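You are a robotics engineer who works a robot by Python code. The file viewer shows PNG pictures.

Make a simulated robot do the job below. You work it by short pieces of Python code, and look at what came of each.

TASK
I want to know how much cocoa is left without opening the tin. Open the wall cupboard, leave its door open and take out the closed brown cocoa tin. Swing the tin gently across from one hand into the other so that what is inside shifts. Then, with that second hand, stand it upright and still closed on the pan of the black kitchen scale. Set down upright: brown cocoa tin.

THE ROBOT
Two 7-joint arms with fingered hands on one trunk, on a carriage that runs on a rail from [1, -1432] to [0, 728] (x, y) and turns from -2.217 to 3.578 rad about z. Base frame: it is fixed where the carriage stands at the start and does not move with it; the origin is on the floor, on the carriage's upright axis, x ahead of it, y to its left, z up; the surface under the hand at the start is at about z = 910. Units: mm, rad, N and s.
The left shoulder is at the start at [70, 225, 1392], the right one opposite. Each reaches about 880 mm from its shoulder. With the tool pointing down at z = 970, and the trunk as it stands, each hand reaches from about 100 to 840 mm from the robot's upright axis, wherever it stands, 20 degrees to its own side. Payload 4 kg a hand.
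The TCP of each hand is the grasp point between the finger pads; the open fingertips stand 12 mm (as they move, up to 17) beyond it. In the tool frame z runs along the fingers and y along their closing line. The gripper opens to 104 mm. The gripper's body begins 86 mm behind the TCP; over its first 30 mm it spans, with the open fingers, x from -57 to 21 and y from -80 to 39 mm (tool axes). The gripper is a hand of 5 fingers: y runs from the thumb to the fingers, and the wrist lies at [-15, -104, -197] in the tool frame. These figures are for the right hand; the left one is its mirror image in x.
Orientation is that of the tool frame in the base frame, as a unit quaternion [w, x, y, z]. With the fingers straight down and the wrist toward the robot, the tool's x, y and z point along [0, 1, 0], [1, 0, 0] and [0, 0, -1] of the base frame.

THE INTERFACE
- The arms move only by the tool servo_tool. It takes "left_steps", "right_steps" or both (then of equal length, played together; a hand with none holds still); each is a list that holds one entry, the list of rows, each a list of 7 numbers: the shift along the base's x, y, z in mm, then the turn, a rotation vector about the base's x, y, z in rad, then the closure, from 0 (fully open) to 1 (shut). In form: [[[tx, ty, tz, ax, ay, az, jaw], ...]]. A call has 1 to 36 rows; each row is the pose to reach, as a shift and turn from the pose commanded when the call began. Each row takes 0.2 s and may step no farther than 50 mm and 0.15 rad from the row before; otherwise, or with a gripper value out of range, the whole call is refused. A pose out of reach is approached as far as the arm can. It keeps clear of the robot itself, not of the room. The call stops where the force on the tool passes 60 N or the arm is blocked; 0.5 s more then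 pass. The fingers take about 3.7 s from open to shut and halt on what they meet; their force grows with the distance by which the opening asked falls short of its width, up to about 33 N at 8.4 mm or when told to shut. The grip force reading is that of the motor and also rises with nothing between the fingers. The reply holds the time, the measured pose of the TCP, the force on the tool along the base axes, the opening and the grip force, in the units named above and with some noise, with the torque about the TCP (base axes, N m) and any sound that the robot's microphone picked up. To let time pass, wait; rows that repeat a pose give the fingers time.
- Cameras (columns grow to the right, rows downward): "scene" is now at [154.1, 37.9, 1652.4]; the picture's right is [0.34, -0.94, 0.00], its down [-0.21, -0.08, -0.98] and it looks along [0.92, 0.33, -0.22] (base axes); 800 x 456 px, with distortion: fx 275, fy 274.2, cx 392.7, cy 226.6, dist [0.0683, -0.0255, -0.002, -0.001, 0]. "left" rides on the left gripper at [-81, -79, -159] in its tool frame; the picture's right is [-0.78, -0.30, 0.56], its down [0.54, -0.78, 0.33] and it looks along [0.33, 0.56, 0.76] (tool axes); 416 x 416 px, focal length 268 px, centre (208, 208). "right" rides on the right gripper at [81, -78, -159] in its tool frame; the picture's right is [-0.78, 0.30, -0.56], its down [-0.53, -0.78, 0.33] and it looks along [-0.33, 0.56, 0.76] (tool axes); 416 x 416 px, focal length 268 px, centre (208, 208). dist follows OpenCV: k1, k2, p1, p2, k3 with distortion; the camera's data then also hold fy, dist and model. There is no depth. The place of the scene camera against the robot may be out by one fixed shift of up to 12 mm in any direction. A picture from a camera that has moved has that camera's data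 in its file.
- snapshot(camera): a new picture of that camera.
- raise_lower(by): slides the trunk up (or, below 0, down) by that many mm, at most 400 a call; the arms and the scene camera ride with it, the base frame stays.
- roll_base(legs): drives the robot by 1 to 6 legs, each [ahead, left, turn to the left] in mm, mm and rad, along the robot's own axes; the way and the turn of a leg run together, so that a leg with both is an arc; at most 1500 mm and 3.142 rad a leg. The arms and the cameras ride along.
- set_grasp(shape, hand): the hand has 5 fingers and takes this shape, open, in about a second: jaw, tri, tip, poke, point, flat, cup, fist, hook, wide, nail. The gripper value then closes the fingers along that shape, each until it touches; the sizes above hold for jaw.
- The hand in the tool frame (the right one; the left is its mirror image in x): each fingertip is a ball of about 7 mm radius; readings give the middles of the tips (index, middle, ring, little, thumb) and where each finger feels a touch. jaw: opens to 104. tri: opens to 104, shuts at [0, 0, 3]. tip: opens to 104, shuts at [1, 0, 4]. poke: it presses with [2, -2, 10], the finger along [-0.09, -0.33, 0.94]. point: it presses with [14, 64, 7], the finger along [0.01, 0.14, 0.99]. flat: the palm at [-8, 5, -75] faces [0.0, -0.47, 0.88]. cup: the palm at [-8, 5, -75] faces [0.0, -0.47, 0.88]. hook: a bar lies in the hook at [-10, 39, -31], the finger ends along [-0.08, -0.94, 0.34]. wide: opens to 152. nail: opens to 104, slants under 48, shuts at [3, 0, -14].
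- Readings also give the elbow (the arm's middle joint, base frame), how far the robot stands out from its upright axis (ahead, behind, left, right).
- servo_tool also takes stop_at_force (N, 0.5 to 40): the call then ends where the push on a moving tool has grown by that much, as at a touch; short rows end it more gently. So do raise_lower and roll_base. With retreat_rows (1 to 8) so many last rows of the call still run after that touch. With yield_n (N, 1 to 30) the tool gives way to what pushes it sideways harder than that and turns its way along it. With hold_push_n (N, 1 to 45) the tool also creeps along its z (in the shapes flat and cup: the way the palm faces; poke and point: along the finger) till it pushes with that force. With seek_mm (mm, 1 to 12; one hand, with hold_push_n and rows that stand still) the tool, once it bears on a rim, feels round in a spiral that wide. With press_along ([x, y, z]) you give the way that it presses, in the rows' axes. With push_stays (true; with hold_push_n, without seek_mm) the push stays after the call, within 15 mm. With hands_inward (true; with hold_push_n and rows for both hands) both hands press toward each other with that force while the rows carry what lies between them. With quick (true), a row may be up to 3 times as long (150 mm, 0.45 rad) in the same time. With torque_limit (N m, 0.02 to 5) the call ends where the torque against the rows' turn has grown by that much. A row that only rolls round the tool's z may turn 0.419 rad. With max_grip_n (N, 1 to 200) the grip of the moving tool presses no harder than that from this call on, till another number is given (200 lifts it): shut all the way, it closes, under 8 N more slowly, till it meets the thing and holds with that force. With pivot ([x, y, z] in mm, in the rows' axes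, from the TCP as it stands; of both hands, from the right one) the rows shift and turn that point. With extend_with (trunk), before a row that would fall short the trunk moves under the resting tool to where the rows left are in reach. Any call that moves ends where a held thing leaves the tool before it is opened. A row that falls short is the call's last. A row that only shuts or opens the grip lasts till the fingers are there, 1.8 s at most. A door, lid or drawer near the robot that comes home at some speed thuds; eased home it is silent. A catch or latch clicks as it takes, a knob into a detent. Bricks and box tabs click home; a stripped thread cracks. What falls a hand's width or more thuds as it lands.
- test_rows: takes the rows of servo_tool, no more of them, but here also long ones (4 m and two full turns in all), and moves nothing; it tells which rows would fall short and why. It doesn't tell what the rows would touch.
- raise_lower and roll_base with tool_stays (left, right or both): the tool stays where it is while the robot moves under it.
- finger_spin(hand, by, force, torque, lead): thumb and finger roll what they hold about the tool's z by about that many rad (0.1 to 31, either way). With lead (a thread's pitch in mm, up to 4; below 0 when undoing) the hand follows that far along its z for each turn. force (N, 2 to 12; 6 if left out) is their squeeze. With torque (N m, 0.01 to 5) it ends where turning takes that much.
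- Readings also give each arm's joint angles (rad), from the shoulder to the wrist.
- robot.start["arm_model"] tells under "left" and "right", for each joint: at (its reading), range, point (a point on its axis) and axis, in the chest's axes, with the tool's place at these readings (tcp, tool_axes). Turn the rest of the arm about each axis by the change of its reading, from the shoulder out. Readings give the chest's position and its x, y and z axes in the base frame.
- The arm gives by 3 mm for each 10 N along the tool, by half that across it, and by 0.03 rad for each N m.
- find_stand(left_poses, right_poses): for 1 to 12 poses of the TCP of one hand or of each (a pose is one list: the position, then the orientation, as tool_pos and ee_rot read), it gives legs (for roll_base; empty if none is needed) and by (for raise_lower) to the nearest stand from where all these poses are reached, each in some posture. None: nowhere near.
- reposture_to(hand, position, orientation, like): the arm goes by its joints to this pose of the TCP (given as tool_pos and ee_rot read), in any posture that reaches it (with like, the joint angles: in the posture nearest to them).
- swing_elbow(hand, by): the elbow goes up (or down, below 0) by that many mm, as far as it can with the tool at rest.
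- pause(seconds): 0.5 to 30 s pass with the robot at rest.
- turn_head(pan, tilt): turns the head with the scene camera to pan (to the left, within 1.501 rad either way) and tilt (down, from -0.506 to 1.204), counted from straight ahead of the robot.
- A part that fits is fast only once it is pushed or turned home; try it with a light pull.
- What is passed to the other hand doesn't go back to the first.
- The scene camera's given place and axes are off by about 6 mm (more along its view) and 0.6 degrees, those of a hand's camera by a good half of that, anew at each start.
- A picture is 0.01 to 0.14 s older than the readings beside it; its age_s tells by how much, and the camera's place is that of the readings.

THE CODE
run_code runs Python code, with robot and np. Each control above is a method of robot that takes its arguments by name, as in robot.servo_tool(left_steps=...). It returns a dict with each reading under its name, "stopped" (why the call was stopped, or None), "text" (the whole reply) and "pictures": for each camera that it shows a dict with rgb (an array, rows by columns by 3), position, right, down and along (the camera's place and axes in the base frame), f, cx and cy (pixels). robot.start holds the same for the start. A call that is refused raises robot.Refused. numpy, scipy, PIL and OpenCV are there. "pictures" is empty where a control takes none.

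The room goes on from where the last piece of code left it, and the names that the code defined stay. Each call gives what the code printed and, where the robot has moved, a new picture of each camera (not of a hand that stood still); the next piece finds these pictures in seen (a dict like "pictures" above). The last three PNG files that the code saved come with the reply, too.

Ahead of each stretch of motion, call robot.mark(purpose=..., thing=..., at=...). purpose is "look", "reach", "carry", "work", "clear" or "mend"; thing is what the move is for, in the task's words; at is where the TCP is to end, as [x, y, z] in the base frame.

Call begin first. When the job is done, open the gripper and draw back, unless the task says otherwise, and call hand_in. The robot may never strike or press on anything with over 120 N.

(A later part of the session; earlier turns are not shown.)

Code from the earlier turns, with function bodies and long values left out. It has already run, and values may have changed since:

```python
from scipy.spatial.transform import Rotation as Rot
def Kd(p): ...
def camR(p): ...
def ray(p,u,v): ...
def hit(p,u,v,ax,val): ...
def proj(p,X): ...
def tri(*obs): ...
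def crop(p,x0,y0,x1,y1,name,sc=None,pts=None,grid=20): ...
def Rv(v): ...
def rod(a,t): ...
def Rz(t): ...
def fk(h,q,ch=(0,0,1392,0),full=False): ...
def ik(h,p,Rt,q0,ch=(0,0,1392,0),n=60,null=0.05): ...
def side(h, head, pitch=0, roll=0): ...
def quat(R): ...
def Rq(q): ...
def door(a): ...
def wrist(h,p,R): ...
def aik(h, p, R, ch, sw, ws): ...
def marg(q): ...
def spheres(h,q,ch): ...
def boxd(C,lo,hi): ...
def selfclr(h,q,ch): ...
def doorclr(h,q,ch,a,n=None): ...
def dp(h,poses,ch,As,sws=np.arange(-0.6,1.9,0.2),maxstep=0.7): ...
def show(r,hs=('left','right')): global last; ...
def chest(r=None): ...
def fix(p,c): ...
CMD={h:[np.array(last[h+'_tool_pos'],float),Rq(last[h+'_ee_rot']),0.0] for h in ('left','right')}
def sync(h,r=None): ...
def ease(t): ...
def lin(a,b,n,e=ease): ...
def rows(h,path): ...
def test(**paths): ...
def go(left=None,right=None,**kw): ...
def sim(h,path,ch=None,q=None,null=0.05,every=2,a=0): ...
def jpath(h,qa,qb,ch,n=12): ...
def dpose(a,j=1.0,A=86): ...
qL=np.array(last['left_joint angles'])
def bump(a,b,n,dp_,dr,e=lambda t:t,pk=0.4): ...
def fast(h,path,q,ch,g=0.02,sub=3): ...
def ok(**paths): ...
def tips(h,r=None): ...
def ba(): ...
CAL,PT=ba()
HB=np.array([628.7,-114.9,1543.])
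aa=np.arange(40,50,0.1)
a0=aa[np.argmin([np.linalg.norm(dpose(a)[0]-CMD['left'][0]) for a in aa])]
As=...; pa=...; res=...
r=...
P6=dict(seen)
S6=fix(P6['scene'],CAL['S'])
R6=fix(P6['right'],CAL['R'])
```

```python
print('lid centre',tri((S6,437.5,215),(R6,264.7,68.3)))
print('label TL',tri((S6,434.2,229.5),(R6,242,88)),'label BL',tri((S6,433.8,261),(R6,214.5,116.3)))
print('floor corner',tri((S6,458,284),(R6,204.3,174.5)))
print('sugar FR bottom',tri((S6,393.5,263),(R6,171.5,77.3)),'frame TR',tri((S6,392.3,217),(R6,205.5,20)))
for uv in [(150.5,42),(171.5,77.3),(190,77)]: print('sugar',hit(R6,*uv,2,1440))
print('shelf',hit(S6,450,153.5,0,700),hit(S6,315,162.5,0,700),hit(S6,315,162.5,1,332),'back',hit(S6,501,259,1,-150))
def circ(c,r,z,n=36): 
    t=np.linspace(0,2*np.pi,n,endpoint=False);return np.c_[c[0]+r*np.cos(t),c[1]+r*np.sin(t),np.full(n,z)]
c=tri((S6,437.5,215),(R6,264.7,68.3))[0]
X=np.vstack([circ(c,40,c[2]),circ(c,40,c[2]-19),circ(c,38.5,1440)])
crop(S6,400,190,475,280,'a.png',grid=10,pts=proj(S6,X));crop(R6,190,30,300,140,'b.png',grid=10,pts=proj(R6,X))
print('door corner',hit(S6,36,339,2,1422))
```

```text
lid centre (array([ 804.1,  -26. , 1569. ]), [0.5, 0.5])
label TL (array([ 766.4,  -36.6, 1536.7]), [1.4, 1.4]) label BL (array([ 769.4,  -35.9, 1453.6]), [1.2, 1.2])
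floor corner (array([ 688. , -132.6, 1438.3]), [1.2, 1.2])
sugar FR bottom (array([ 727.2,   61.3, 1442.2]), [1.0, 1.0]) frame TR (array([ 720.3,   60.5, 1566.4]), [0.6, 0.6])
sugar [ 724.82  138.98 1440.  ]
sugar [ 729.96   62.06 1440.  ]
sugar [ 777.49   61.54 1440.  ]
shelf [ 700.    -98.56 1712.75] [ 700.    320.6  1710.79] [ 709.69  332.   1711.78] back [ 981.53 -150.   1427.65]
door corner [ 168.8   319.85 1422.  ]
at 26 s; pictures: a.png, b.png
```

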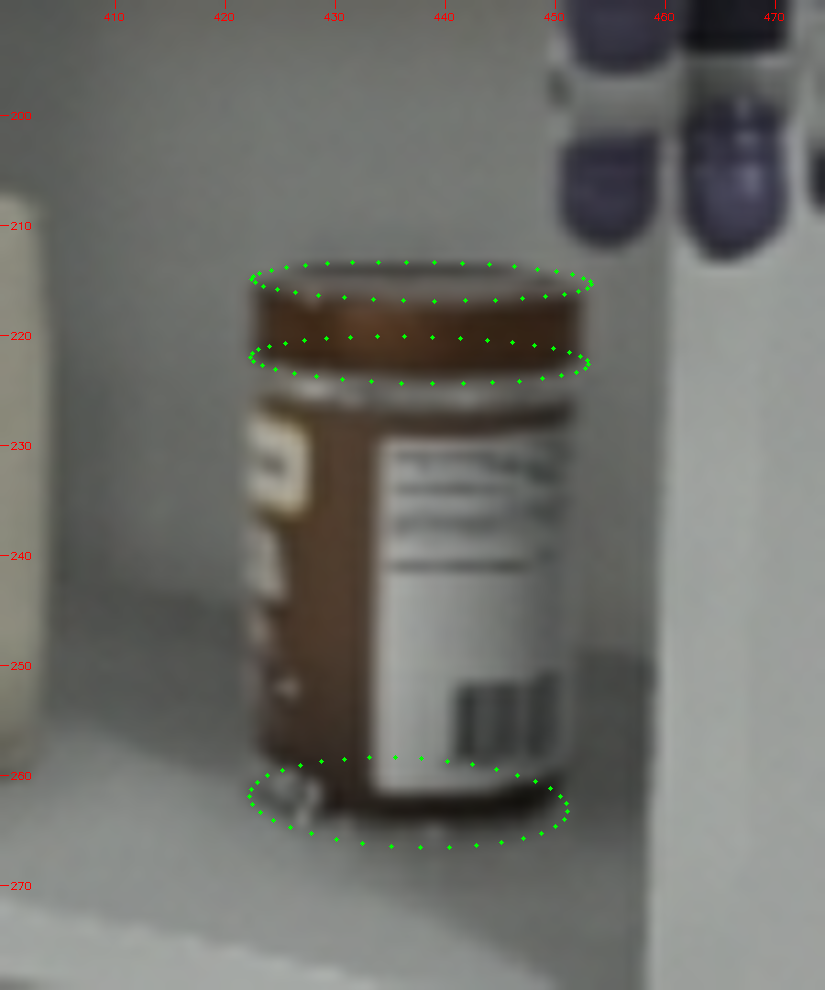

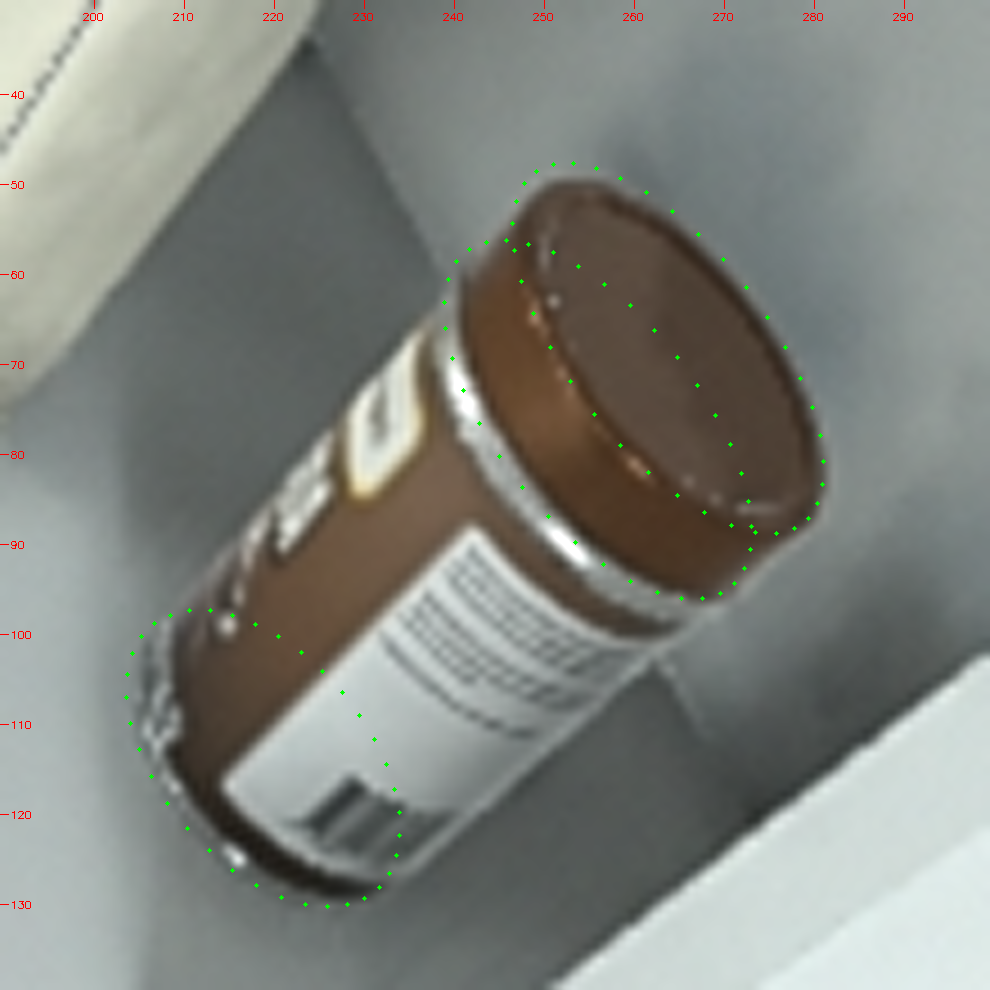

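```python
TIN=np.array([804,-26,1441.]);SC=np.array([515,146,928.])
def opts(h,p,R,ch,ws,sws=(-0.2,0.1,0.4,0.7,1.0,1.4)):
    for sw in sws:
        q=aik(h,p,R,ch,sw,ws)
        if q is None: print('   out of reach');return
        print('   ',sw,q,round(marg(q),2),round(selfclr(h,q,ch)),round(doorclr(h,q,ch,88)))
for yb,th in [(-130,0.6),(-30,0.6),(0,0.45)]:
    c=(0,yb,1392,th);print(yb,th)
    Rr=side('right',17,10)
    print(' pre');opts('right',TIN+[-180,-20,57],Rr,c,1)
    print(' grasp');opts('right',TIN+[0,0,57],Rr,c,1)
    H=np.array([0,yb,1150.])+Rz(th)@[430,0,0]
    print(' hand R',H);opts('right',H+[0,0,57],side('right',np.degrees(th)+63,10),c,1,(0.4,0.8))
    print(' hand L');opts('left',H+[0,0,92],side('left',np.degrees(th)-63,10),c,-1,(0.4,0.8))
    print(' place');opts('left',SC+[0,0,92],side('left',np.degrees(th)-63,10),c,-1,(0.2,0.4,0.8))
```

```text
-130 0.6
 pre
    -0.2 [ 0.88 -0.48 -0.02  2.07  1.77  1.41 -1.61] -0.08 17 277
    0.1 [ 0.91 -0.23 -0.18  2.07  1.91  1.66 -1.54] 0.17 37 277
    0.4 [ 0.97  0.01 -0.34  2.07  2.08  1.9  -1.43] 0.1 68 277
    0.7 [ 1.07  0.24 -0.51  2.07  2.29  2.12 -1.26] -0.11 101 277
    1.0 [ 1.23  0.44 -0.73  2.07  2.58  2.29 -1.01] -0.29 130 277
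    1.4 [ 1.54  0.64 -1.12  2.07  3.11  2.4  -0.54] -0.39 153 277
 grasp
    -0.2 [ 1.11 -0.17  0.15  1.49  2.01  1.28 -1.29] 0.24 63 264
    0.1 [ 1.1   0.03 -0.08  1.49  2.21  1.46 -1.18] 0.43 82 264
    0.4 [ 1.14  0.23 -0.31  1.49  2.42  1.61 -1.04] 0.4 105 264
    0.7 [ 1.23  0.4  -0.57  1.49  2.65  1.73 -0.87] 0.21 127 264
    1.0 [ 1.37  0.55 -0.86  1.49  2.9   1.8  -0.67] -0.04 144 264
    1.4 [ 1.66  0.68 -1.33  1.49 -3.02  1.82 -0.38] -0.16 156 264
 hand R [ 354.89  112.8  1150.  ]
    0.4 [-0.12  0.32 -0.61  2.45  2.89  0.79 -1.27] -0.03 7 312
    0.8 [ 0.16  0.59 -0.9   2.45  2.68  0.93 -0.8 ] 0.06 35 312
 hand L
    0.4 [-0.04  0.29 -0.61  2.52 -0.2  -0.94  1.82] -0.01 9 194
    0.8 [ 0.24  0.56 -0.88  2.52 -0.35 -1.05  2.27] -0.01 39 194
 place
    0.2 [ 0.08  0.   -0.49  1.51 -0.25 -0.16  1.76] 0.4 -7 308
    0.4 [ 0.16  0.11 -0.65  1.51 -0.74 -0.23  2.4 ] 0.51 26 297
    0.8 [ 0.35  0.3  -0.99  1.51 -0.98 -0.45  2.95] 0.05 65 271
-30 0.6
 pre
    -0.2 [ 0.9  -0.25  0.06  2.3   2.03  1.56 -1.83] 0.15 36 260
    0.1 [ 0.9   0.02 -0.07  2.3   2.15  1.8  -1.69] 0.21 65 277
    0.4 [ 0.94  0.28 -0.22  2.3   2.32  2.02 -1.51] -0.02 101 277
    0.7 [ 1.03  0.53 -0.39  2.3   2.55  2.21 -1.26] -0.2 136 277
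    1.0 [ 1.2   0.77 -0.63  2.3   2.87  2.32 -0.93] -0.32 164 277
    1.4 [ 1.63  0.99 -1.16  2.3  -2.91  2.33 -0.41] -0.32 167 277
 grasp
    -0.2 [ 1.03  0.02  0.18  1.72  2.26  1.34 -1.46] 0.42 77 264
    0.1 [ 1.01  0.24 -0.02  1.72  2.42  1.51 -1.3 ] 0.44 102 264
    0.4 [ 1.04  0.46 -0.24  1.72  2.61  1.65 -1.11] 0.25 128 264
    0.7 [ 1.13  0.67 -0.49  1.72  2.83  1.74 -0.9 ] 0.03 153 264
    1.0 [ 1.32  0.84 -0.82  1.72  3.06  1.79 -0.66] -0.2 172 264
    1.4 [ 1.75  0.97 -1.43  1.72 -2.9   1.76 -0.35] -0.04 182 264
 hand R [ 354.89  212.8  1150.  ]
    0.4 [-0.12  0.32 -0.61  2.45  2.89  0.79 -1.27] -0.03 7 247
    0.8 [ 0.16  0.59 -0.9   2.45  2.68  0.93 -0.8 ] 0.06 35 247
 hand L
    0.4 [-0.04  0.29 -0.61  2.52 -0.2  -0.94  1.82] -0.01 9 106
    0.8 [ 0.24  0.56 -0.88  2.52 -0.35 -1.05  2.27] -0.01 39 107
 place
    0.2 [ 0.04 -0.06 -0.71  1.52 -1.05 -0.31  2.52] 0.34 -47 263
    0.4 [ 0.14  0.03 -0.86  1.52 -1.09 -0.43  2.7 ] 0.3 -15 254
    0.8 [ 0.36  0.18 -1.18  1.52 -1.03 -0.68  2.97] 0.03 40 230
0 0.45
 pre
    -0.2 [ 0.89 -0.35  0.03  2.25  2.08  1.51 -1.81] 0.06 27 260
    0.1 [ 0.9  -0.08 -0.12  2.25  2.2   1.75 -1.66] 0.26 52 277
    0.4 [ 0.95  0.17 -0.26  2.25  2.37  1.96 -1.47] 0.05 87 277
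    0.7 [ 1.05  0.42 -0.44  2.25  2.6   2.13 -1.23] -0.12 123 277
    1.0 [ 1.2   0.65 -0.66  2.25  2.89  2.24 -0.91] -0.23 152 277
    1.4 [ 1.58  0.87 -1.12  2.25 -2.94  2.25 -0.44] -0.24 174 277
 grasp
    -0.2 [ 1.06 -0.11  0.15  1.63  2.26  1.28 -1.45] 0.3 66 264
    0.1 [ 1.05  0.11 -0.06  1.63  2.42  1.44 -1.29] 0.44 87 264
    0.4 [ 1.09  0.32 -0.28  1.63  2.61  1.57 -1.11] 0.25 113 264
    0.7 [ 1.18  0.51 -0.53  1.63  2.82  1.66 -0.91] 0.04 137 264
    1.0 [ 1.34  0.67 -0.84  1.63  3.04  1.71 -0.69] -0.18 156 264
    1.4 [ 1.68  0.81 -1.35  1.63 -2.93  1.69 -0.39] -0.07 168 264
 hand R [ 387.19  187.04 1150.  ]
    0.4 [-0.12  0.32 -0.61  2.45  2.89  0.79 -1.27] -0.03 7 264
    0.8 [ 0.16  0.59 -0.9   2.45  2.68  0.93 -0.8 ] 0.06 35 264
 hand L
    0.4 [-0.04  0.29 -0.61  2.52 -0.2  -0.94  1.82] -0.01 9 109
    0.8 [ 0.24  0.56 -0.88  2.52 -0.35 -1.05  2.27] -0.01 39 109
 place
    0.2 [-0.01  0.01 -0.61  1.61 -0.77 -0.23  2.25] 0.42 -23 232
    0.4 [ 0.08  0.12 -0.76  1.61 -0.96 -0.34  2.59] 0.41 7 223
    0.8 [ 0.3   0.29 -1.09  1.61 -1.02 -0.6   2.95] 0.05 60 200
at 26 s; pictures: none, as the robot has not moved
```

```python
for yb,th,pit in [(0,0.25,20),(0,0.25,12)]:
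    c=(0,yb,1392,th);print(yb,th,pit)
    ws=1 if pit==20 else -1;sws=(1.2,1.5,1.8,2.1) if ws==1 else (0.1,0.3,0.5,0.8)
    print(' pre');opts('right',TIN+[-170,-15,62],side('right',28,pit),c,ws,sws)
    print(' grasp');opts('right',TIN+[0,0,52],side('right',18,pit),c,ws,sws)
    for z in (1150,1250):
        H=np.array([0,yb,z])+Rz(th)@[530,0,0]
        print(' hand R',H);opts('right',H+[0,0,52],side('right',np.degrees(th)+63,pit),c,ws,(0.4,0.8,1.2,1.5))
        print(' hand L');opts('left',H+[0,0,92],side('left',np.degrees(th)-63,15),c,-1,(0.4,0.8))
    print(' place');opts('left',SC+[0,0,92],side('left',np.degrees(th)-50,15),c,-1,(0.2,0.4,0.8))
```

```text
0 0.25 20
 pre
    1.2 [ 1.46  0.59 -0.87  2.06 -2.88  2.04 -0.76] -0.03 148 312
    1.5 [ 1.73  0.71 -1.2   2.06 -2.63  1.94 -0.49] 0.07 159 312
    1.8 [ 2.06  0.76 -1.59  2.06 -2.42  1.79 -0.27] 0.22 157 312
    2.1 [ 2.39  0.7  -1.98  2.06 -2.25  1.6  -0.08] 0.41 147 312
 grasp
    1.2 [ 1.55  0.41 -1.05  1.37 -3.01  1.67 -0.71] -0.15 130 266
    1.5 [ 1.74  0.48 -1.37  1.37 -2.77  1.62 -0.52] 0.09 135 266
    1.8 [ 1.95  0.48 -1.7   1.37 -2.54  1.53 -0.35] 0.32 130 266
    2.1 [ 2.14  0.43 -2.02  1.37 -2.33  1.4  -0.2 ] 0.53 117 266
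 hand R [ 513.52  131.12 1150.  ]
    0.4 [ 0.19  0.21 -0.51  2.22 -3.12  1.   -1.52] -0.25 52 285
    0.8 [ 0.41  0.49 -0.78  2.22  3.09  1.01 -1.09] -0.23 104 285
    1.2 [ 0.76  0.68 -1.18  2.22  3.02  1.04 -0.66] -0.16 141 285
    1.5 [ 1.09  0.74 -1.55  2.22  2.99  1.08 -0.34] -0.12 150 285
 hand L
    0.4 [ 0.23  0.2  -0.49  2.27  0.05 -1.01  1.66] 0.25 50 134
    0.8 [ 0.45  0.49 -0.76  2.27 -0.04 -1.01  2.1 ] 0.25 104 134
 hand R [ 513.52  131.12 1250.  ]
    0.4 [ 0.43  0.13 -0.47  2.32 -3.03  1.35 -1.53] -0.16 39 247
    0.8 [ 0.64  0.42 -0.71  2.32 -2.98  1.3  -1.15] -0.12 100 247
    1.2 [ 0.96  0.65 -1.06  2.32 -2.96  1.23 -0.76] -0.1 143 247
    1.5 [ 1.29  0.74 -1.41  2.32 -2.96  1.18 -0.47] -0.1 153 247
 hand L
    0.4 [ 0.5   0.11 -0.45  2.34  0.14 -1.36  1.66] 0.18 40 74
    0.8 [ 0.7   0.42 -0.68  2.34  0.18 -1.3   2.04] 0.18 101 68
 place
    0.2 [-0.12  0.1  -0.49  1.79 -0.76 -0.4   2.22] 0.5 -12 207
    0.4 [-0.04  0.22 -0.63  1.79 -0.86 -0.52  2.47] 0.53 17 196
    0.8 [ 0.19  0.44 -0.97  1.79 -0.9  -0.77  2.81] 0.19 70 169
0 0.25 12
 pre
    0.1 [ 0.94 -0.2  -0.15  2.12 -0.66 -1.69  1.49] 0.2 43 315
    0.3 [ 0.97 -0.04 -0.26  2.12 -0.55 -1.79  1.64] 0.21 63 315
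    0.5 [ 1.02  0.13 -0.36  2.12 -0.42 -1.88  1.8 ] 0.13 86 315
    0.8 [ 1.14  0.35 -0.55  2.12 -0.19 -1.96  2.08] 0.05 118 315
 grasp
    0.1 [ 1.12 -0.14 -0.11  1.43 -0.77 -1.34  1.87] 0.26 65 267
    0.3 [ 1.14 -0.01 -0.26  1.43 -0.64 -1.42  1.98] 0.39 79 267
    0.5 [ 1.19  0.11 -0.42  1.43 -0.51 -1.5   2.09] 0.51 93 267
    0.8 [ 1.29  0.27 -0.67  1.43 -0.29 -1.58  2.28] 0.43 113 267
 hand R [ 513.52  131.12 1150.  ]
    0.4 [ 0.13  0.23 -0.5   2.19  0.   -0.8   1.71] 0.32 54 307
    0.8 [ 0.35  0.51 -0.79  2.19 -0.18 -0.83  2.21] 0.32 107 307
    1.2 [ 0.7   0.7  -1.19  2.19 -0.32 -0.92  2.67] 0.32 137 307
    1.5 [ 1.04  0.75 -1.57  2.19 -0.37 -1.02  2.99] 0.02 147 307
 hand L
    0.4 [ 0.23  0.2  -0.49  2.27  0.05 -1.01  1.66] 0.25 50 134
    0.8 [ 0.45  0.49 -0.76  2.27 -0.04 -1.01  2.1 ] 0.25 104 134
 hand R [ 513.52  131.12 1250.  ]
    0.4 [ 0.35  0.16 -0.47  2.32  0.09 -1.15  1.69] 0.2 43 249
    0.8 [ 0.56  0.46 -0.72  2.32  0.06 -1.12  2.11] 0.2 103 249
    1.2 [ 0.89  0.68 -1.09  2.32  0.01 -1.11  2.53] 0.2 145 249
    1.5 [ 1.23  0.76 -1.45  2.32 -0.03 -1.11  2.84] 0.16 151 249
 hand L
    0.4 [ 0.5   0.11 -0.45  2.34  0.14 -1.36  1.66] 0.18 40 74
    0.8 [ 0.7   0.42 -0.68  2.34  0.18 -1.3   2.04] 0.18 101 68
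 place
    0.2 [-0.12  0.1  -0.49  1.79 -0.76 -0.4   2.22] 0.5 -12 207
    0.4 [-0.04  0.22 -0.63  1.79 -0.86 -0.52  2.47] 0.53 17 196
    0.8 [ 0.19  0.44 -0.97  1.79 -0.9  -0.77  2.81] 0.19 70 169
at 26 s; pictures: none, as the robot has not moved
```

```python
sync('right');ch=chest();qR=np.array(last['right_joint angles']);qL=np.array(last['left_joint angles'])
ST=(0.5,0,1392,0.2)
def tonow(p,R,j,st=ST):
    c=chest();M=Rz(c[3]-st[3]);return (M@(np.array(p,float)-st[:3])+c[:3],M@R,j)
rdyR=tonow([605,-50,1505],side('right',28,12),0)
qT=aik('right',rdyR[0],rdyR[1],ch,0.45,-1);print(rdyR[0],qT)
HO=np.array([0,0,1130.])+Rz(0.2)@[530,0,0]
after=[tonow(TIN+[0,0,57],side('right',15,12),0),tonow([620,-45,1515],side('right',22,12),0),tonow(HO+[0,0,57],side('right',75,12),0)]
def jp(qa,qb,off,n):
    return [qa+(qb-qa)*t+np.array(off)*np.sin(np.pi*t) for t in np.arange(1,n+1)/n]
for off in ([0,0,0,0,0,0,0],[0,0,0,0.4,0.7,0,-0.7],[0,0.2,0.3,0.3,0.8,0,-0.8],[-0.4,0,0.4,0.3,0.8,0,-0.6]):
    Qd=jp(qR,qT,off,33);pa=[fk('right',q,ch)+(0,) for q in Qd]
    P=np.array([p[0] for p in pa]);An=[np.linalg.norm(Rot.from_matrix(b[1]@a[1].T).as_rotvec()) for a,b in zip([CMD['right']]+pa,pa)]
    Q=fast('right',pa,qR,ch)
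    print(off,'len',np.linalg.norm(np.diff(P,axis=0),axis=1).sum().round(),'ang',round(sum(An),2),round(max(An),2),P.min(0),P.max(0),'self',min(selfclr('right',q,ch) for q in Q).round())
    print('   ',Q[-1],ok(right=pa+after))
```

```text
[ 579.49 -235.43 1504.4 ] [ 1.    0.01 -0.35  2.18 -0.49 -1.9   1.7 ]
[0, 0, 0, 0, 0, 0, 0] len 999.0 ang 6.9 0.23 [ 213.37 -235.34 1504.53] [ 579.42  -18.35 1811.5 ] self -8.0
    [ 0.9  -0.78  0.1   2.18 -0.93 -1.33  1.08] right hand would fall short: row 18 (row 18: joint 4 at its end (1 is at the shoulder); short by 19.0 mm and 4.59 rad; another posture of the arm reaches the last pose; with extend_with the robot looks for a place from which the rows are in reach)
[0, 0, 0, 0.4, 0.7, 0, -0.7] len 1156.0 ang 7.11 0.28 [  45.71 -235.34 1504.53] [ 579.42 -114.33 1744.59] self -2.0
    [ 0.89 -0.71  0.06  2.18 -0.91 -1.39  1.12] right hand would fall short: row 19 (row 19: the arm would meet the robot's body; short by 16.0 mm and 3.56 rad; another posture of the arm reaches the last pose; with extend_with the robot looks for a place from which the rows are in reach)
[0, 0.2, 0.3, 0.3, 0.8, 0, -0.8] len 1126.0 ang 7.16 0.27 [ 124.08 -263.28 1504.53] [ 579.42 -141.76 1859.96] self -8.0
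    [ 0.9  -0.78  0.1   2.18 -0.94 -1.33  1.08] right hand would fall short: row 18 (row 18: joint 6 at its end (1 is at the shoulder); short by 21.0 mm and 4.398 rad; another posture of the arm reaches the last pose; with extend_with the robot looks for a place from which the rows are in reach)
[-0.4, 0, 0.4, 0.3, 0.8, 0, -0.6] len 1029.0 ang 7.11 0.23 [ 140.84 -235.34 1504.53] [ 579.42 -111.93 1786.53] self -10.0
    [ 0.9  -0.8   0.12  2.18 -0.94 -1.32  1.07] right hand would fall short: row 16, 17, 18, 19, 20, 21, 22, 23, 24, 25, 26, 27, 28, 29, 30, 31, 32, 33, 34, 36 (row 16: joint 6 at its end (1 is at the shoulder); short by 22.0 mm and 4.276 rad; another posture of the arm reaches the last pose; with extend_with the robot looks for a place from which the rows are in reach)
at 26 s; pictures: scene
```

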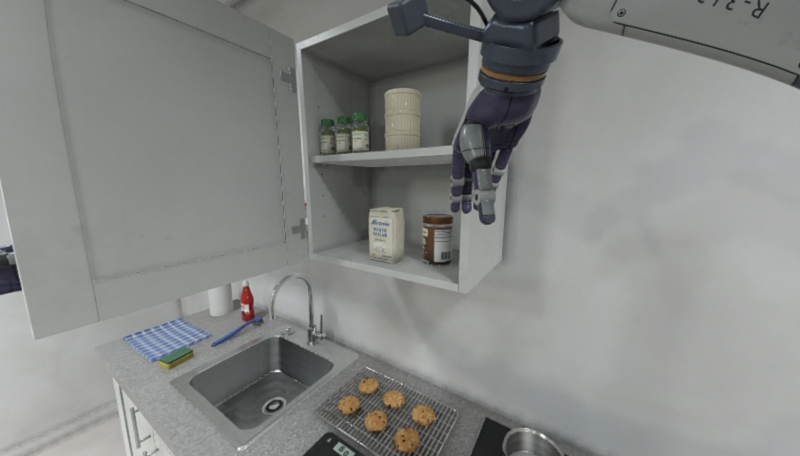

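```python
def bestq(h,p,R,c,ws,cond=lambda q:True,sws=np.arange(0,2.3,0.1)):
    b=(-9,None,None)
    for sw in sws:
        q=aik(h,p,R,c,sw,ws)
        if q is None or not cond(q): continue
        m=min(marg(q),0.5)-0.03*sw
        if m>b[0]: b=(m,sw,q)
    return b
neg=lambda q:q[4]<0
for yb,th,z in [(0,0.2,1392),(0,0.0,1392),(30,0.15,1392),(80,0.1,1300),(80,0,1300),(60,0.1,1250)]:
    c=(0,yb,z,th);print(c)
    for nm,p,R in [('pre',TIN+[-185,-15,62],side('right',30,20)),('grasp',TIN+[6,2,52],side('right',17,20)),('ho',np.array([540,100,1200.]),side('right',95,20))]:
        m,sw,q=bestq('right',p,R,c,1,neg);print('  ',nm,round(sw,1),q,round(marg(q),2))
    for nm,p,R in [('hoL',np.array([540,100,1240.]),side('left',-40,15)),('place',SC+[0,0,92],side('left',-40,15))]:
        q=aik('left',p,R,c,0.5,-1);print('  ',nm,q,round(marg(q),2),round(selfclr('left',q,c)),round(doorclr('left',q,c,88)))
```

```text
(0, 0, 1392, 0.2)
   pre 2.2 [ 2.44  0.65 -2.02  2.08 -2.22  1.51 -0.04] 0.43
   grasp 2.1 [ 2.09  0.34 -1.97  1.26 -2.34  1.39 -0.23] 0.52
   ho 0.4 [ 0.29  0.27 -0.32  2.03 -2.38  0.93 -2.07] 0.48
   hoL [ 0.32  0.19 -0.68  2.21 -0.31 -1.14  1.97] 0.31 45 152
   place [-0.03  0.32 -0.62  1.82 -0.8  -0.49  2.49] 0.51 46 184
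(0, 0, 1392, 0.0)
   pre 2.2 [ 2.24  0.45 -1.81  1.92 -2.28  1.48 -0.11] 0.52
   grasp 2.1 [ 1.98  0.04 -1.82  0.98 -2.38  1.3  -0.34] 0.44
   ho 0.4 [ 0.42  0.12 -0.5   1.86 -2.36  0.93 -2.15] 0.51
   hoL [ 0.19  0.33 -0.51  2.36 -0.34 -1.19  2.03] 0.16 75 135
   place [-0.22  0.39 -0.43  1.94 -0.91 -0.52  2.62] 0.38 58 160
(0, 30, 1392, 0.15)
   pre 2.0 [ 2.27  0.73 -1.83  2.09 -2.31  1.57 -0.17] 0.43
   grasp 2.1 [ 2.09  0.34 -1.97  1.27 -2.34  1.35 -0.24] 0.52
   ho 0.2 [ 0.26  0.12 -0.18  2.02 -2.32  1.08 -2.27] 0.49
   hoL [ 0.32  0.16 -0.72  2.21 -0.4  -1.19  2.02] 0.3 41 140
   place [-0.04  0.32 -0.67  1.84 -0.9  -0.57  2.58] 0.43 38 172
(0, 80, 1300, 0.1)
   pre 1.9 [ 2.38  0.77 -1.74  1.92 -2.16  1.48 -0.43] 0.53
   grasp 1.9 [ 2.1   0.34 -1.74  1.1  -2.34  1.33 -0.54] 0.52
   ho 0.1 [ 0.45  0.08 -0.06  2.09 -2.26  1.38 -2.18] 0.42
   hoL [ 0.53 -0.03 -0.73  2.24 -0.41 -1.5   1.91] 0.27 14 184
   place [ 0.05  0.29 -0.75  2.08 -0.72 -0.89  2.34] 0.44 27 233
(0, 80, 1300, 0)
   pre 1.9 [ 2.25  0.65 -1.59  1.84 -2.2   1.48 -0.47] 0.53
   grasp 2.0 [ 2.09  0.18 -1.76  0.95 -2.29  1.25 -0.56] 0.57
   ho 0.3 [ 0.53  0.16 -0.26  2.01 -2.21  1.24 -2.12] 0.5
   hoL [ 0.51  0.05 -0.67  2.32 -0.43 -1.56  1.91] 0.19 26 184
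   place [-0.02  0.35 -0.68  2.14 -0.75 -0.91  2.38] 0.38 30 225
(0, 60, 1250, 0.1)
   pre 2.0 [ 2.46  0.66 -1.73  1.77 -2.07  1.48 -0.5 ] 0.51
   grasp 1.9 [ 2.14  0.23 -1.69  0.9  -2.31  1.33 -0.67] 0.56
   ho 0.1 [ 0.58  0.04 -0.09  2.09 -2.32  1.47 -2.07] 0.42
   hoL [ 0.66 -0.06 -0.64  2.27 -0.32 -1.63  1.82] 0.24 23 184
   place [ 0.08  0.31 -0.69  2.21 -0.55 -0.98  2.18] 0.3 40 276
at 26 s; pictures: none, as the robot has not moved
```

```python
from scipy.interpolate import PchipInterpolator,CubicSpline
def spline(keys,ts,kind='pchip'):
    R0_=keys[0][1]
    Y=np.array([np.r_[k[0],Rot.from_matrix(k[1]@R0_.T).as_rotvec(),k[2]] for k in keys])
    f=PchipInterpolator(ts,Y) if kind=='pchip' else CubicSpline(ts,Y,bc_type='clamped')
    fj=PchipInterpolator(ts,Y[:,6])
    return [(y[:3],Rv(y[3:6])@R0_,float(fj(t))) for t in range(1,ts[-1]+1) for y in [f(t)]]
def steps(h,pa):
    A=[CMD[h]]+pa
    return max(np.linalg.norm(b[0]-a[0]) for a,b in zip(A,pa)),max(np.linalg.norm(Rot.from_matrix(b[1]@a[1].T).as_rotvec()) for a,b in zip(A,pa))
ST=(0.5,10,1392,0.15)
rdyR=tonow([610,-48,1508],side('right',28,20),0)
rdyL=tonow([520,320,1190],side('left',-38,15),0)
p0,Rl0,_=CMD['left'];u=np.array([np.cos(np.radians(137)),np.sin(np.radians(137)),0])
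keys=[(p0,Rl0,0.9),(p0+u*4,side('left',-49,-8),0.72),(p0+u*45+[0,0,-10],side('left',-38,-6),0.6),(np.array([115,385,1480.]),side('left',-22,0),0.55),(np.array([130,300,1330.]),side('left',-12,8),0.4),rdyL]
paL=spline(keys,[0,4,8,13,19,30])
paR=lin(CMD['right'],rdyR,30)
print(rdyR[0],rdyL[0],steps('left',paL),steps('right',paR))
BAR=np.array([203.5,379.8])
for i,(p,R,j) in enumerate(paL):
    w=min(104*(1-j),5.6*(i+1))/2+7
    pts=np.array([[0,-w,2,8],[0,-w-7,-22,10],[0,-w*.6-30,-55,12],[0,-55,-85,22],[-6,w,4,7],[27,w,0,7],[-6,w+14,-14,9],[-6,w*.5+38,-40,10],[42,w+3,-12,7],[-81,-79,-159,32]])
    C=p+pts[:,:3]@R.T;rr=pts[:,3]
    db=boxd(C,np.r_[BAR,1447],np.r_[BAR,1613])-rr-7;dd=boxd(C,[168,322,1420],[665,343,2200])-rr
    print(i,p.round(),'bar',db.min().round(),'door',dd.min().round(),'reach',np.linalg.norm(wrist('left',p,R)-fk('left',qL,ch,True)[2][1]).round())
print(ok(left=paL,right=paR))
after=[tonow(TIN+[6,2,52],side('right',17,20),0),tonow([620,-45,1515],side('right',28,20),0),tonow([560,-120,1330],side('right',60,20),0),tonow([550,110,1200],side('right',95,20),0)]
print(ok(right=paR+after))
print(fast('left',paL,qL,ch)[-1],fast('right',paR,qR,ch)[-1])
```

```text
[ 583.34 -231.66 1507.4 ] [ 358.66   73.37 1189.4 ] (np.float64(40.61087917051593), np.float64(0.06523928732643128)) (np.float64(6.554662335065534), np.float64(0.07398908432536118))
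0 [ 214.  364. 1544.] bar 2.0 door 5.0 reach 656.0
1 [ 213.  364. 1544.] bar 4.0 door 4.0 reach 655.0
2 [ 212.  365. 1544.] bar 5.0 door 3.0 reach 654.0
3 [ 211.  366. 1544.] bar 6.0 door 2.0 reach 653.0
4 [ 207.  371. 1543.] bar 7.0 door 5.0 reach 652.0
5 [ 200.  381. 1541.] bar 8.0 door 12.0 reach 651.0
6 [ 191.  390. 1538.] bar 15.0 door 18.0 reach 647.0
7 [ 181.  394. 1534.] bar 20.0 door 20.0 reach 638.0
8 [ 168.  394. 1528.] bar 25.0 door 22.0 reach 625.0
9 [ 151.  393. 1519.] bar 36.0 door 31.0 reach 610.0
10 [ 134.  391. 1508.] bar 49.0 door 43.0 reach 594.0
11 [ 120.  388. 1494.] bar 61.0 door 53.0 reach 579.0
12 [ 115.  385. 1480.] bar 66.0 door 56.0 reach 565.0
13 [ 116.  379. 1461.] bar 64.0 door 53.0 reach 548.0
14 [ 117.  367. 1436.] bar 61.0 door 51.0 reach 526.0
15 [ 119.  352. 1407.] bar 65.0 door 48.0 reach 502.0
16 [ 122.  335. 1378.] bar 80.0 door 48.0 reach 478.0
17 [ 126.  317. 1351.] bar 101.0 door 63.0 reach 456.0
18 [ 130.  300. 1330.] bar 119.0 door 81.0 reach 438.0
19 [ 136.  283. 1313.] bar 134.0 door 96.0 reach 423.0
20 [ 146.  266. 1296.] bar 149.0 door 109.0 reach 408.0
21 [ 159.  247. 1280.] bar 165.0 door 122.0 reach 393.0
22 [ 175.  228. 1264.] bar 179.0 door 136.0 reach 379.0
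23 [ 195.  208. 1249.] bar 196.0 door 153.0 reach 366.0
24 [ 216.  188. 1236.] bar 215.0 door 172.0 reach 355.0
25 [ 241.  166. 1223.] bar 237.0 door 191.0 reach 346.0
26 [ 268.  144. 1212.] bar 260.0 door 210.0 reach 341.0
27 [ 296.  121. 1203.] bar 286.0 door 229.0 reach 338.0
28 [ 327.   98. 1195.] bar 313.0 door 247.0 reach 340.0
29 [ 359.   73. 1189.] bar 335.0 door 266.0 reach 346.0
OK
OK
[ 0.01  0.21  0.1   2.16  0.46 -0.83  1.24] [ 2.31  0.69 -1.84  2.1  -2.26  1.67 -0.11]
at 26 s; pictures: scene
```

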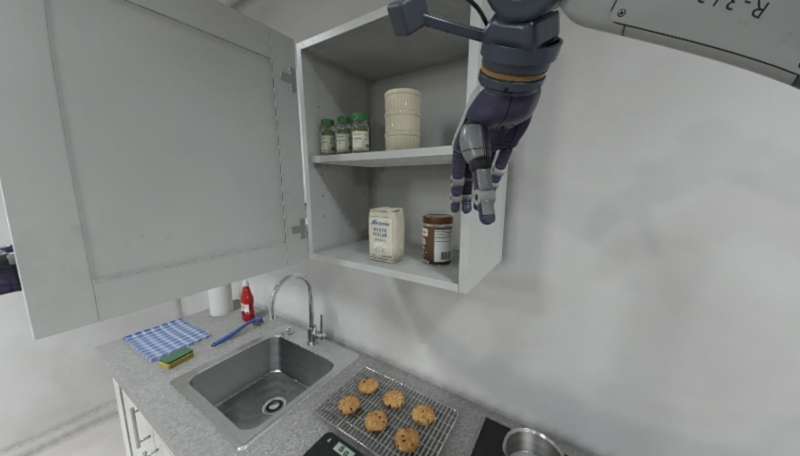

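```python
paL=spline(keys,[0,5,9,14,20,31]);paR=lin(CMD['right'],rdyR,31)
robot.mark(purpose='clear',thing='wall cupboard door',at=[float(x) for x in rdyL[0]])
r=go(left=paL,right=paR)
print(ok(right=after))
```

```text
t 33.6 stopped: None base [1.2, -421.9, 0.595] chest [-1.6, -421.3, 1392.2]
left pos [354.7, 75.1, 1189.5] rot [0.603, 0.105, 0.787, -0.077] F [-0.7, 0.3, -0.8] T [0.01, 0.01, 0.01] w 96.4 grip 0.1
    q [0.007, 0.227, 0.086, 2.162, 0.445, -0.817, 1.262] elbow [-92.6, -117.9, 1063.0]
right pos [582.8, -232.1, 1508.9] rot [-0.244, 0.74, 0.354, 0.517] F [-0.5, 0.5, -0.3] T [0.0, 0.02, 0.0] w 103.7 grip 0.1
    q [2.428, 0.665, -1.97, 2.098, -2.204, 1.59, -0.061] elbow [450.3, -628.4, 1599.6]
   left joints allow a turn about the tool's z of [5.76, -2.094]
   right joints allow a turn about the tool's z of [3.665, -0.873]
left err [-3.96  1.73  0.1 ] [0.33 0.04 0.41]
right err [-0.54 -0.44  1.5 ] [-0.38 -0.06  0.3 ]
OK
at 34 s; pictures: scene, right, left
```

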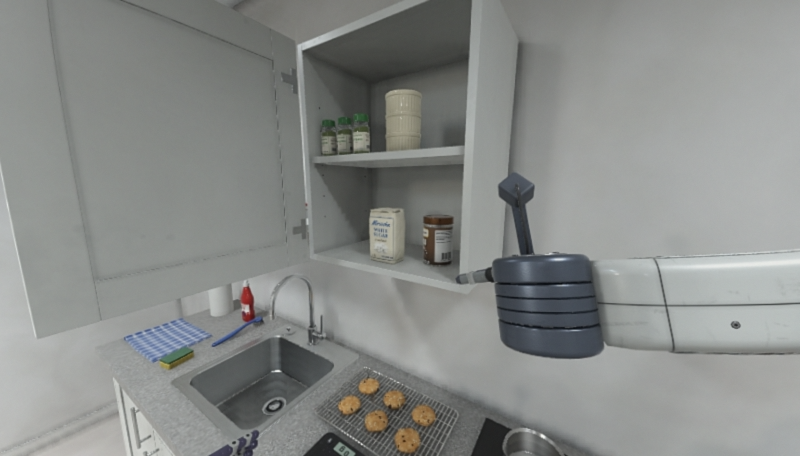

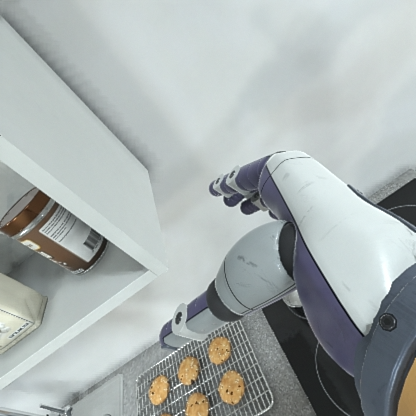

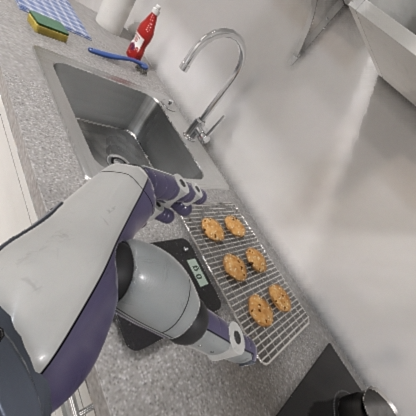

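```python
P7=dict(seen)
robot.mark(purpose='reach',thing='brown cocoa tin',at=[810,-24,1494])
r=robot.roll_base(legs=[[158.5,405.7,-0.445]]);show(r);sync('left');sync('right')
```

```text
t 38.3 stopped: None base [-0.5, 10.2, 0.151] chest [-0.1, 8.5, 1392.0]
left pos [533.9, 304.5, 1190.2] rot [0.57, 0.277, 0.744, -0.21] F [0.0, 0.3, 0.2] T [-0.01, 0.01, 0.01] w 96.4 grip 0.1
    q [0.007, 0.227, 0.086, 2.162, 0.445, -0.817, 1.262] elbow [45.1, 324.4, 1058.4]
right pos [607.1, -70.5, 1509.0] rot [-0.121, 0.801, 0.179, 0.558] F [0.5, -0.7, 0.0] T [0.02, 0.0, -0.04] w 103.7 grip 0.1
    q [2.428, 0.665, -1.97, 2.098, -2.203, 1.59, -0.061] elbow [318.3, -371.2, 1596.9]
at 39 s; pictures: scene, right, left
```

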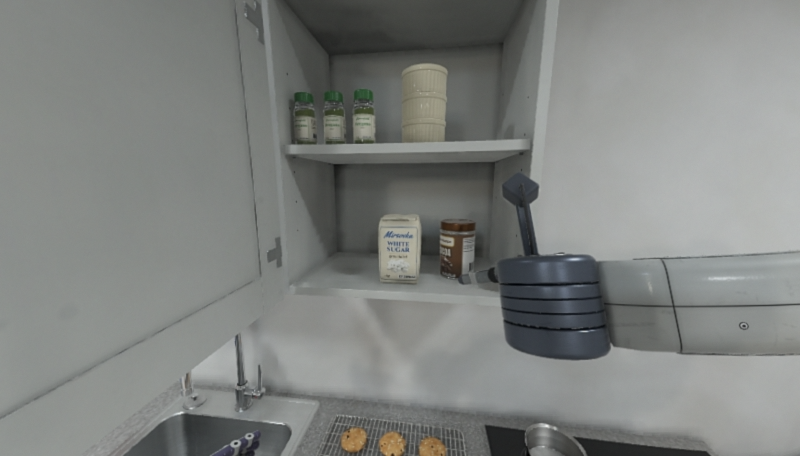

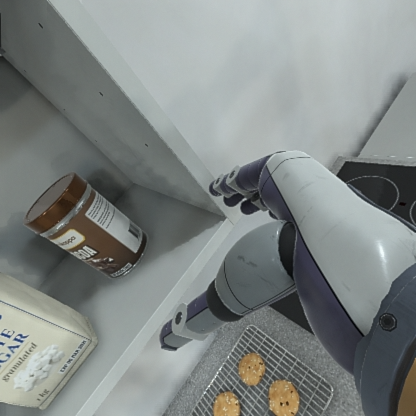

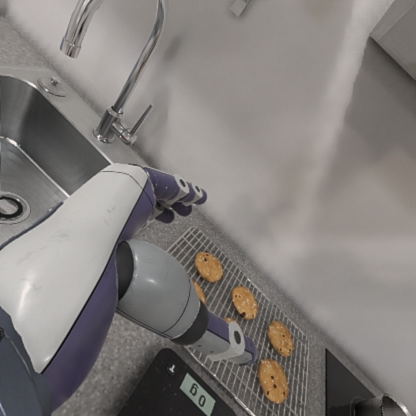

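```python
P8=dict(seen);S8=fix(P8['scene'],CAL['S']);R8=fix(P8['right'],CAL['R']);R7=fix(P7['right'],CAL['R'])
X=np.vstack([circ(TIN,38.3,1568),circ(TIN,38.3,1550),circ(TIN,37.5,1441),[[688,-132.6,1440],[727,61,1441],[720.3,60.5,1566.4],[777,61.5,1441]]])
crop(S8,365,200,505,315,'a.png',grid=10,pts=proj(S8,X));crop(R8,0,155,250,405,'b.png',grid=10,pts=proj(R8,X))
crop(R8,15,160,160,290,'c.png',grid=10)
```

```text
at 39 s; pictures: a.png, b.png, c.png
```

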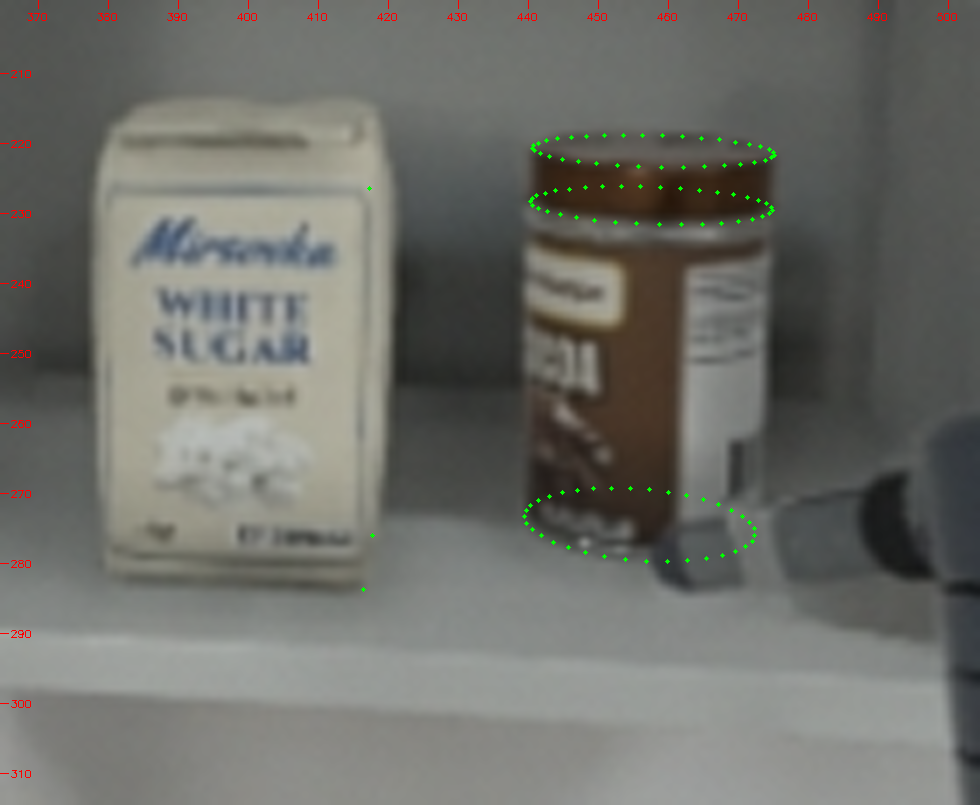

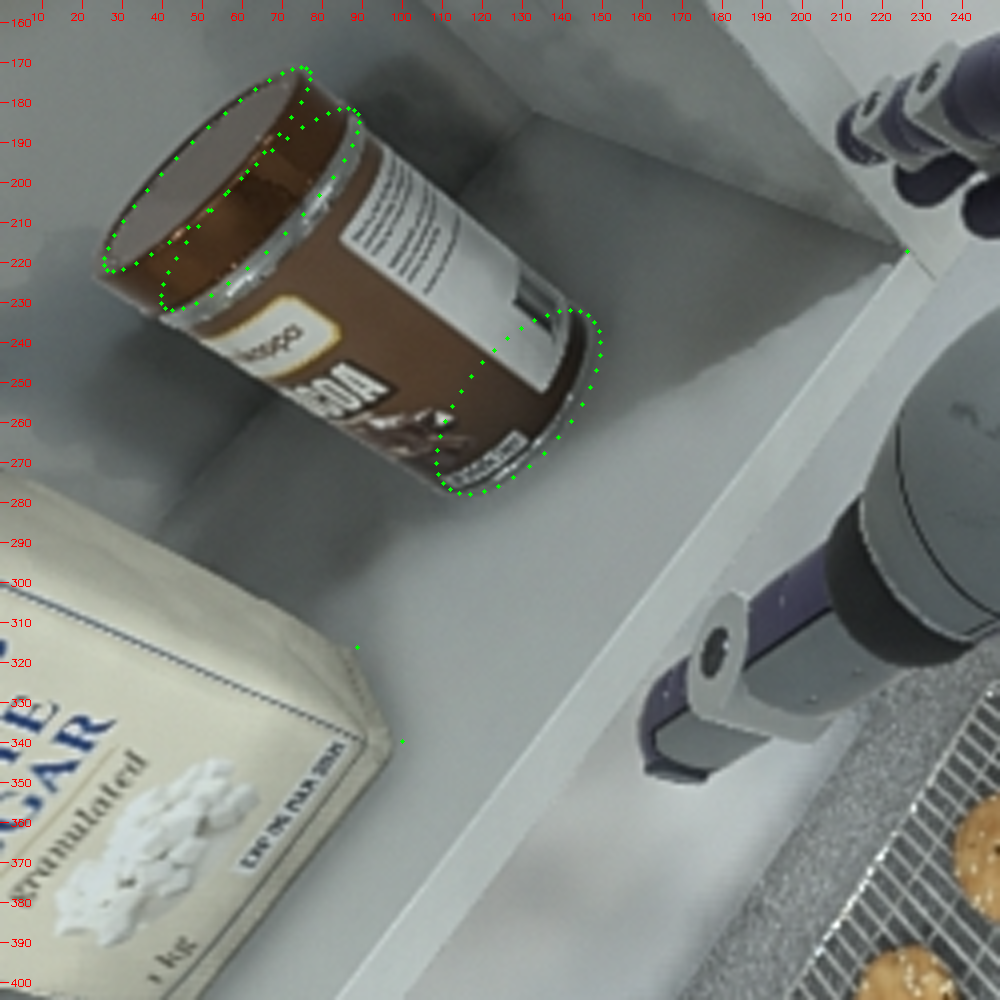

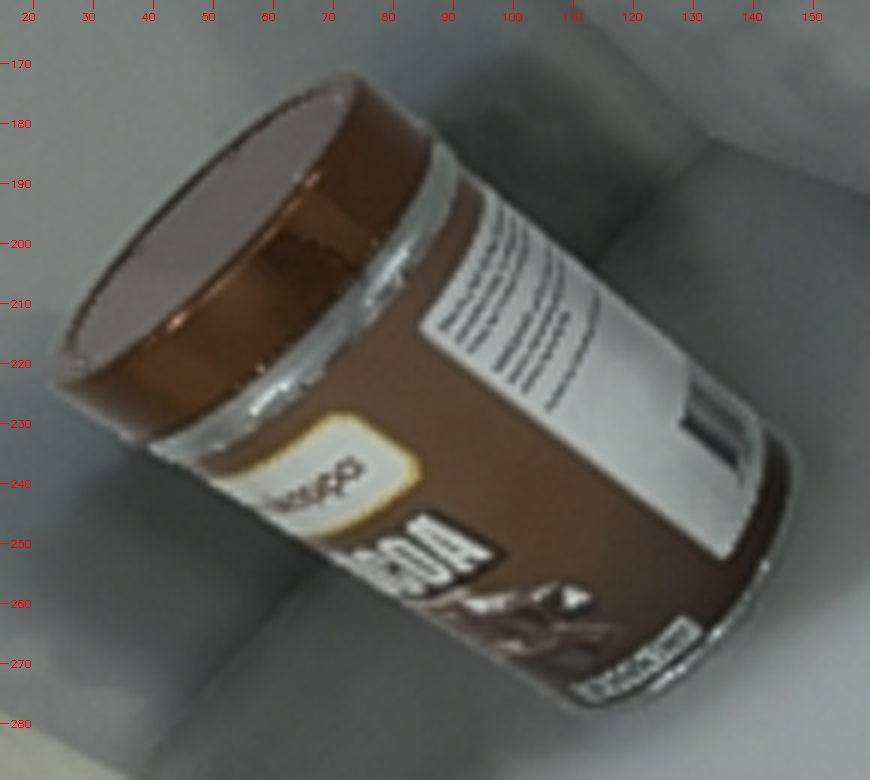

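```python
TIN=np.array([803,-24,1443.])
def hand(h,p,R,w):
    # w: tip centre distance from the middle
    pts=[[0,-w,2,8],[0,-(w*.7+17),-22,10],[0,-(w*.35+30),-55,12],[0,-52,-85,22]]
    for x,z in ((6,4),(-11,4),(-27.5,0),(-42.5,-14)):
        pts+=[[x,w,z,7],[x,w*.7+17,z-17,9],[x,w*.4+27,z-38,9.5],[x,25,-78,13]]
    pts+=[[-15,-70,-153,36],[-15,-104,-197,55],[81,-78,-159,28]]
    pts=np.array(pts,float)
    if h=='left':pts[:,0]*=-1
    return p+pts[:,:3]@R.T,pts[:,3]
def tind(C,c=None):
    c=TIN if c is None else c
    a=np.linalg.norm(C[:,:2]-c[:2],axis=1)-38;b=np.abs(C[:,2]-c[2]-63)-63
    return np.where((a>0)&(b>0),np.hypot(a,b),np.maximum(a,b))
hd=16;G=(TIN+Rz(np.radians(hd))@[4,0,0]+[0,0,52],side('right',hd,20),0.0)
pa=spline([tuple(CMD['right']),(np.array([665,-46,1506.]),side('right',20,20),0),(np.array([750,-32,1499.]),side('right',16.5,20),0),G],[0,4,8,13],'cubic')
for p,R,j in pa:
    C,rr=hand('right',p,R,59)
    print(p.round(),'wall',(boxd(C,[687,-150,1420],[980,-132,2000])-rr).min().round(),'floor',(boxd(C,[687,-150,1420],[980,350,1443])-rr).min().round(),'sugar',(boxd(C,[718,55,1440],[790,150,1590])-rr).min().round(),'tin thumb',(tind(C)-rr)[:4].min().round(),'fing',(tind(C)-rr)[4:].min().round())
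print(ok(right=pa),steps('right',pa))
```

```text
[ 612.  -68. 1509.] wall 40.0 floor 65.0 sugar 138.0 tin thumb 168.0 fing 142.0
[ 625.  -62. 1508.] wall 31.0 floor 55.0 sugar 122.0 tin thumb 154.0 fing 129.0
[ 644.  -54. 1507.] wall 23.0 floor 42.0 sugar 100.0 tin thumb 135.0 fing 111.0
[ 665.  -46. 1506.] wall 21.0 floor 32.0 sugar 76.0 tin thumb 114.0 fing 90.0
[ 687.  -41. 1504.] wall 20.0 floor 20.0 sugar 54.0 tin thumb 93.0 fing 71.0
[ 709.  -37. 1503.] wall 17.0 floor 17.0 sugar 35.0 tin thumb 73.0 fing 53.0
[ 730.  -34. 1501.] wall 20.0 floor 16.0 sugar 24.0 tin thumb 54.0 fing 37.0
[ 750.  -32. 1499.] wall 23.0 floor 14.0 sugar 22.0 tin thumb 38.0 fing 25.0
[ 768.  -30. 1498.] wall 25.0 floor 12.0 sugar 19.0 tin thumb 25.0 fing 17.0
[ 784.  -27. 1496.] wall 28.0 floor 11.0 sugar 17.0 tin thumb 18.0 fing 13.0
[ 796.  -25. 1496.] wall 30.0 floor 11.0 sugar 15.0 tin thumb 14.0 fing 13.0
[ 804.  -23. 1495.] wall 31.0 floor 10.0 sugar 13.0 tin thumb 13.0 fing 11.0
[ 807.  -23. 1495.] wall 32.0 floor 10.0 sugar 13.0 tin thumb 13.0 fing 9.0
OK (np.float64(22.793697148219582), np.float64(0.028253907566323386))
at 41 s; pictures: scene
```

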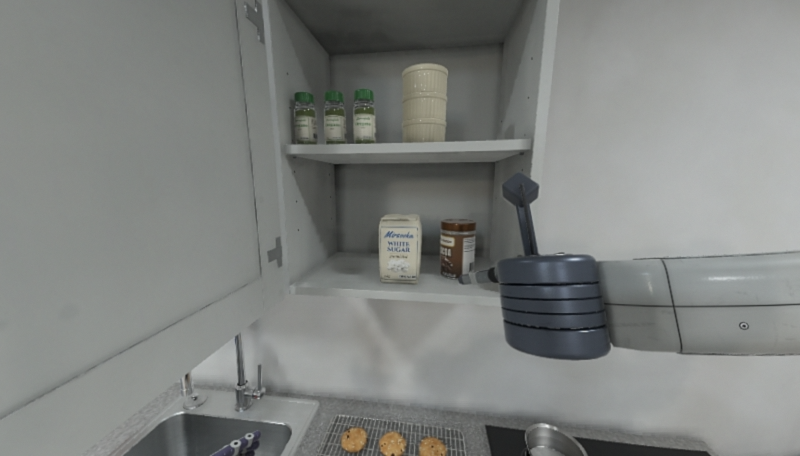

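```python
robot.mark(purpose='reach',thing='brown cocoa tin',at=[float(x) for x in G[0]])
r=go(right=pa)
```

```text
t 45.4 stopped: None base [-0.5, 10.3, 0.151] chest [-1.0, 9.8, 1392.1]
right pos [806.2, -24.2, 1495.3] rot [-0.082, 0.81, 0.117, 0.568] F [0.2, -0.1, 0.4] T [0.03, -0.06, -0.01] w 103.7 grip 0.1
    q [2.121, 0.264, -2.026, 1.223, -2.276, 1.344, -0.208] elbow [396.4, -232.2, 1558.9]
   right joints allow a turn about the tool's z of [3.665, -1.047]
right err [-0.65 -1.3   0.3 ] [ 0.02 -0.08  0.44]
at 46 s; pictures: scene, right
```

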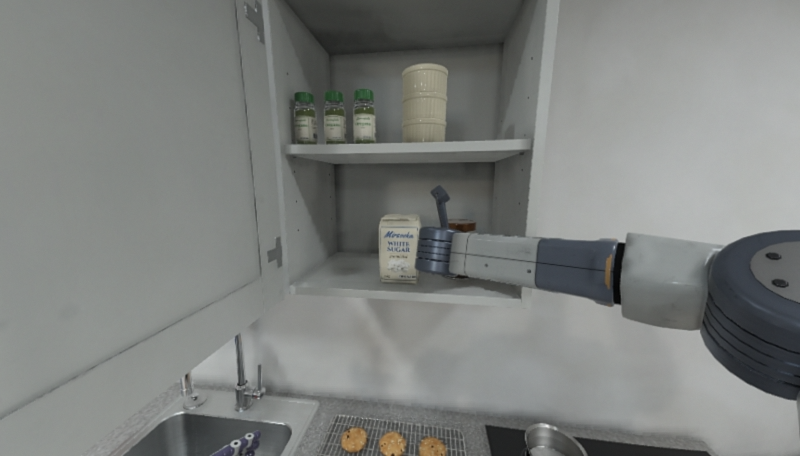

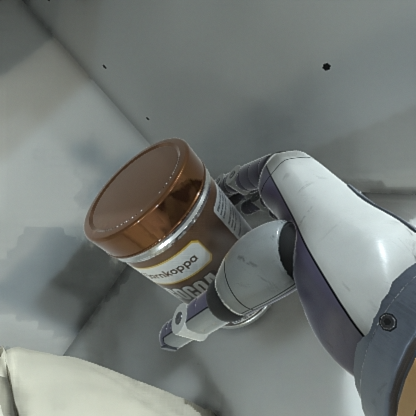

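```python
R9=fix(seen['right'],CAL['R'])
X=np.vstack([circ(TIN,38.3,1569),circ(TIN,38.3,1551),circ(TIN,37.5,1443),tips('right')])
crop(R9,70,120,300,360,'a.png',grid=10,pts=proj(R9,X))
print(tri((R9,134.5,187.5),(R8,50,197.5),(R6,264.7,68.3),(S8,457.7,221),(S6,437.5,215)))
```

```text
(array([ 807.4,  -24.2, 1567.3]), [2.0, 1.3, 0.8, 2.3, 1.3])
at 46 s; pictures: a.png
```

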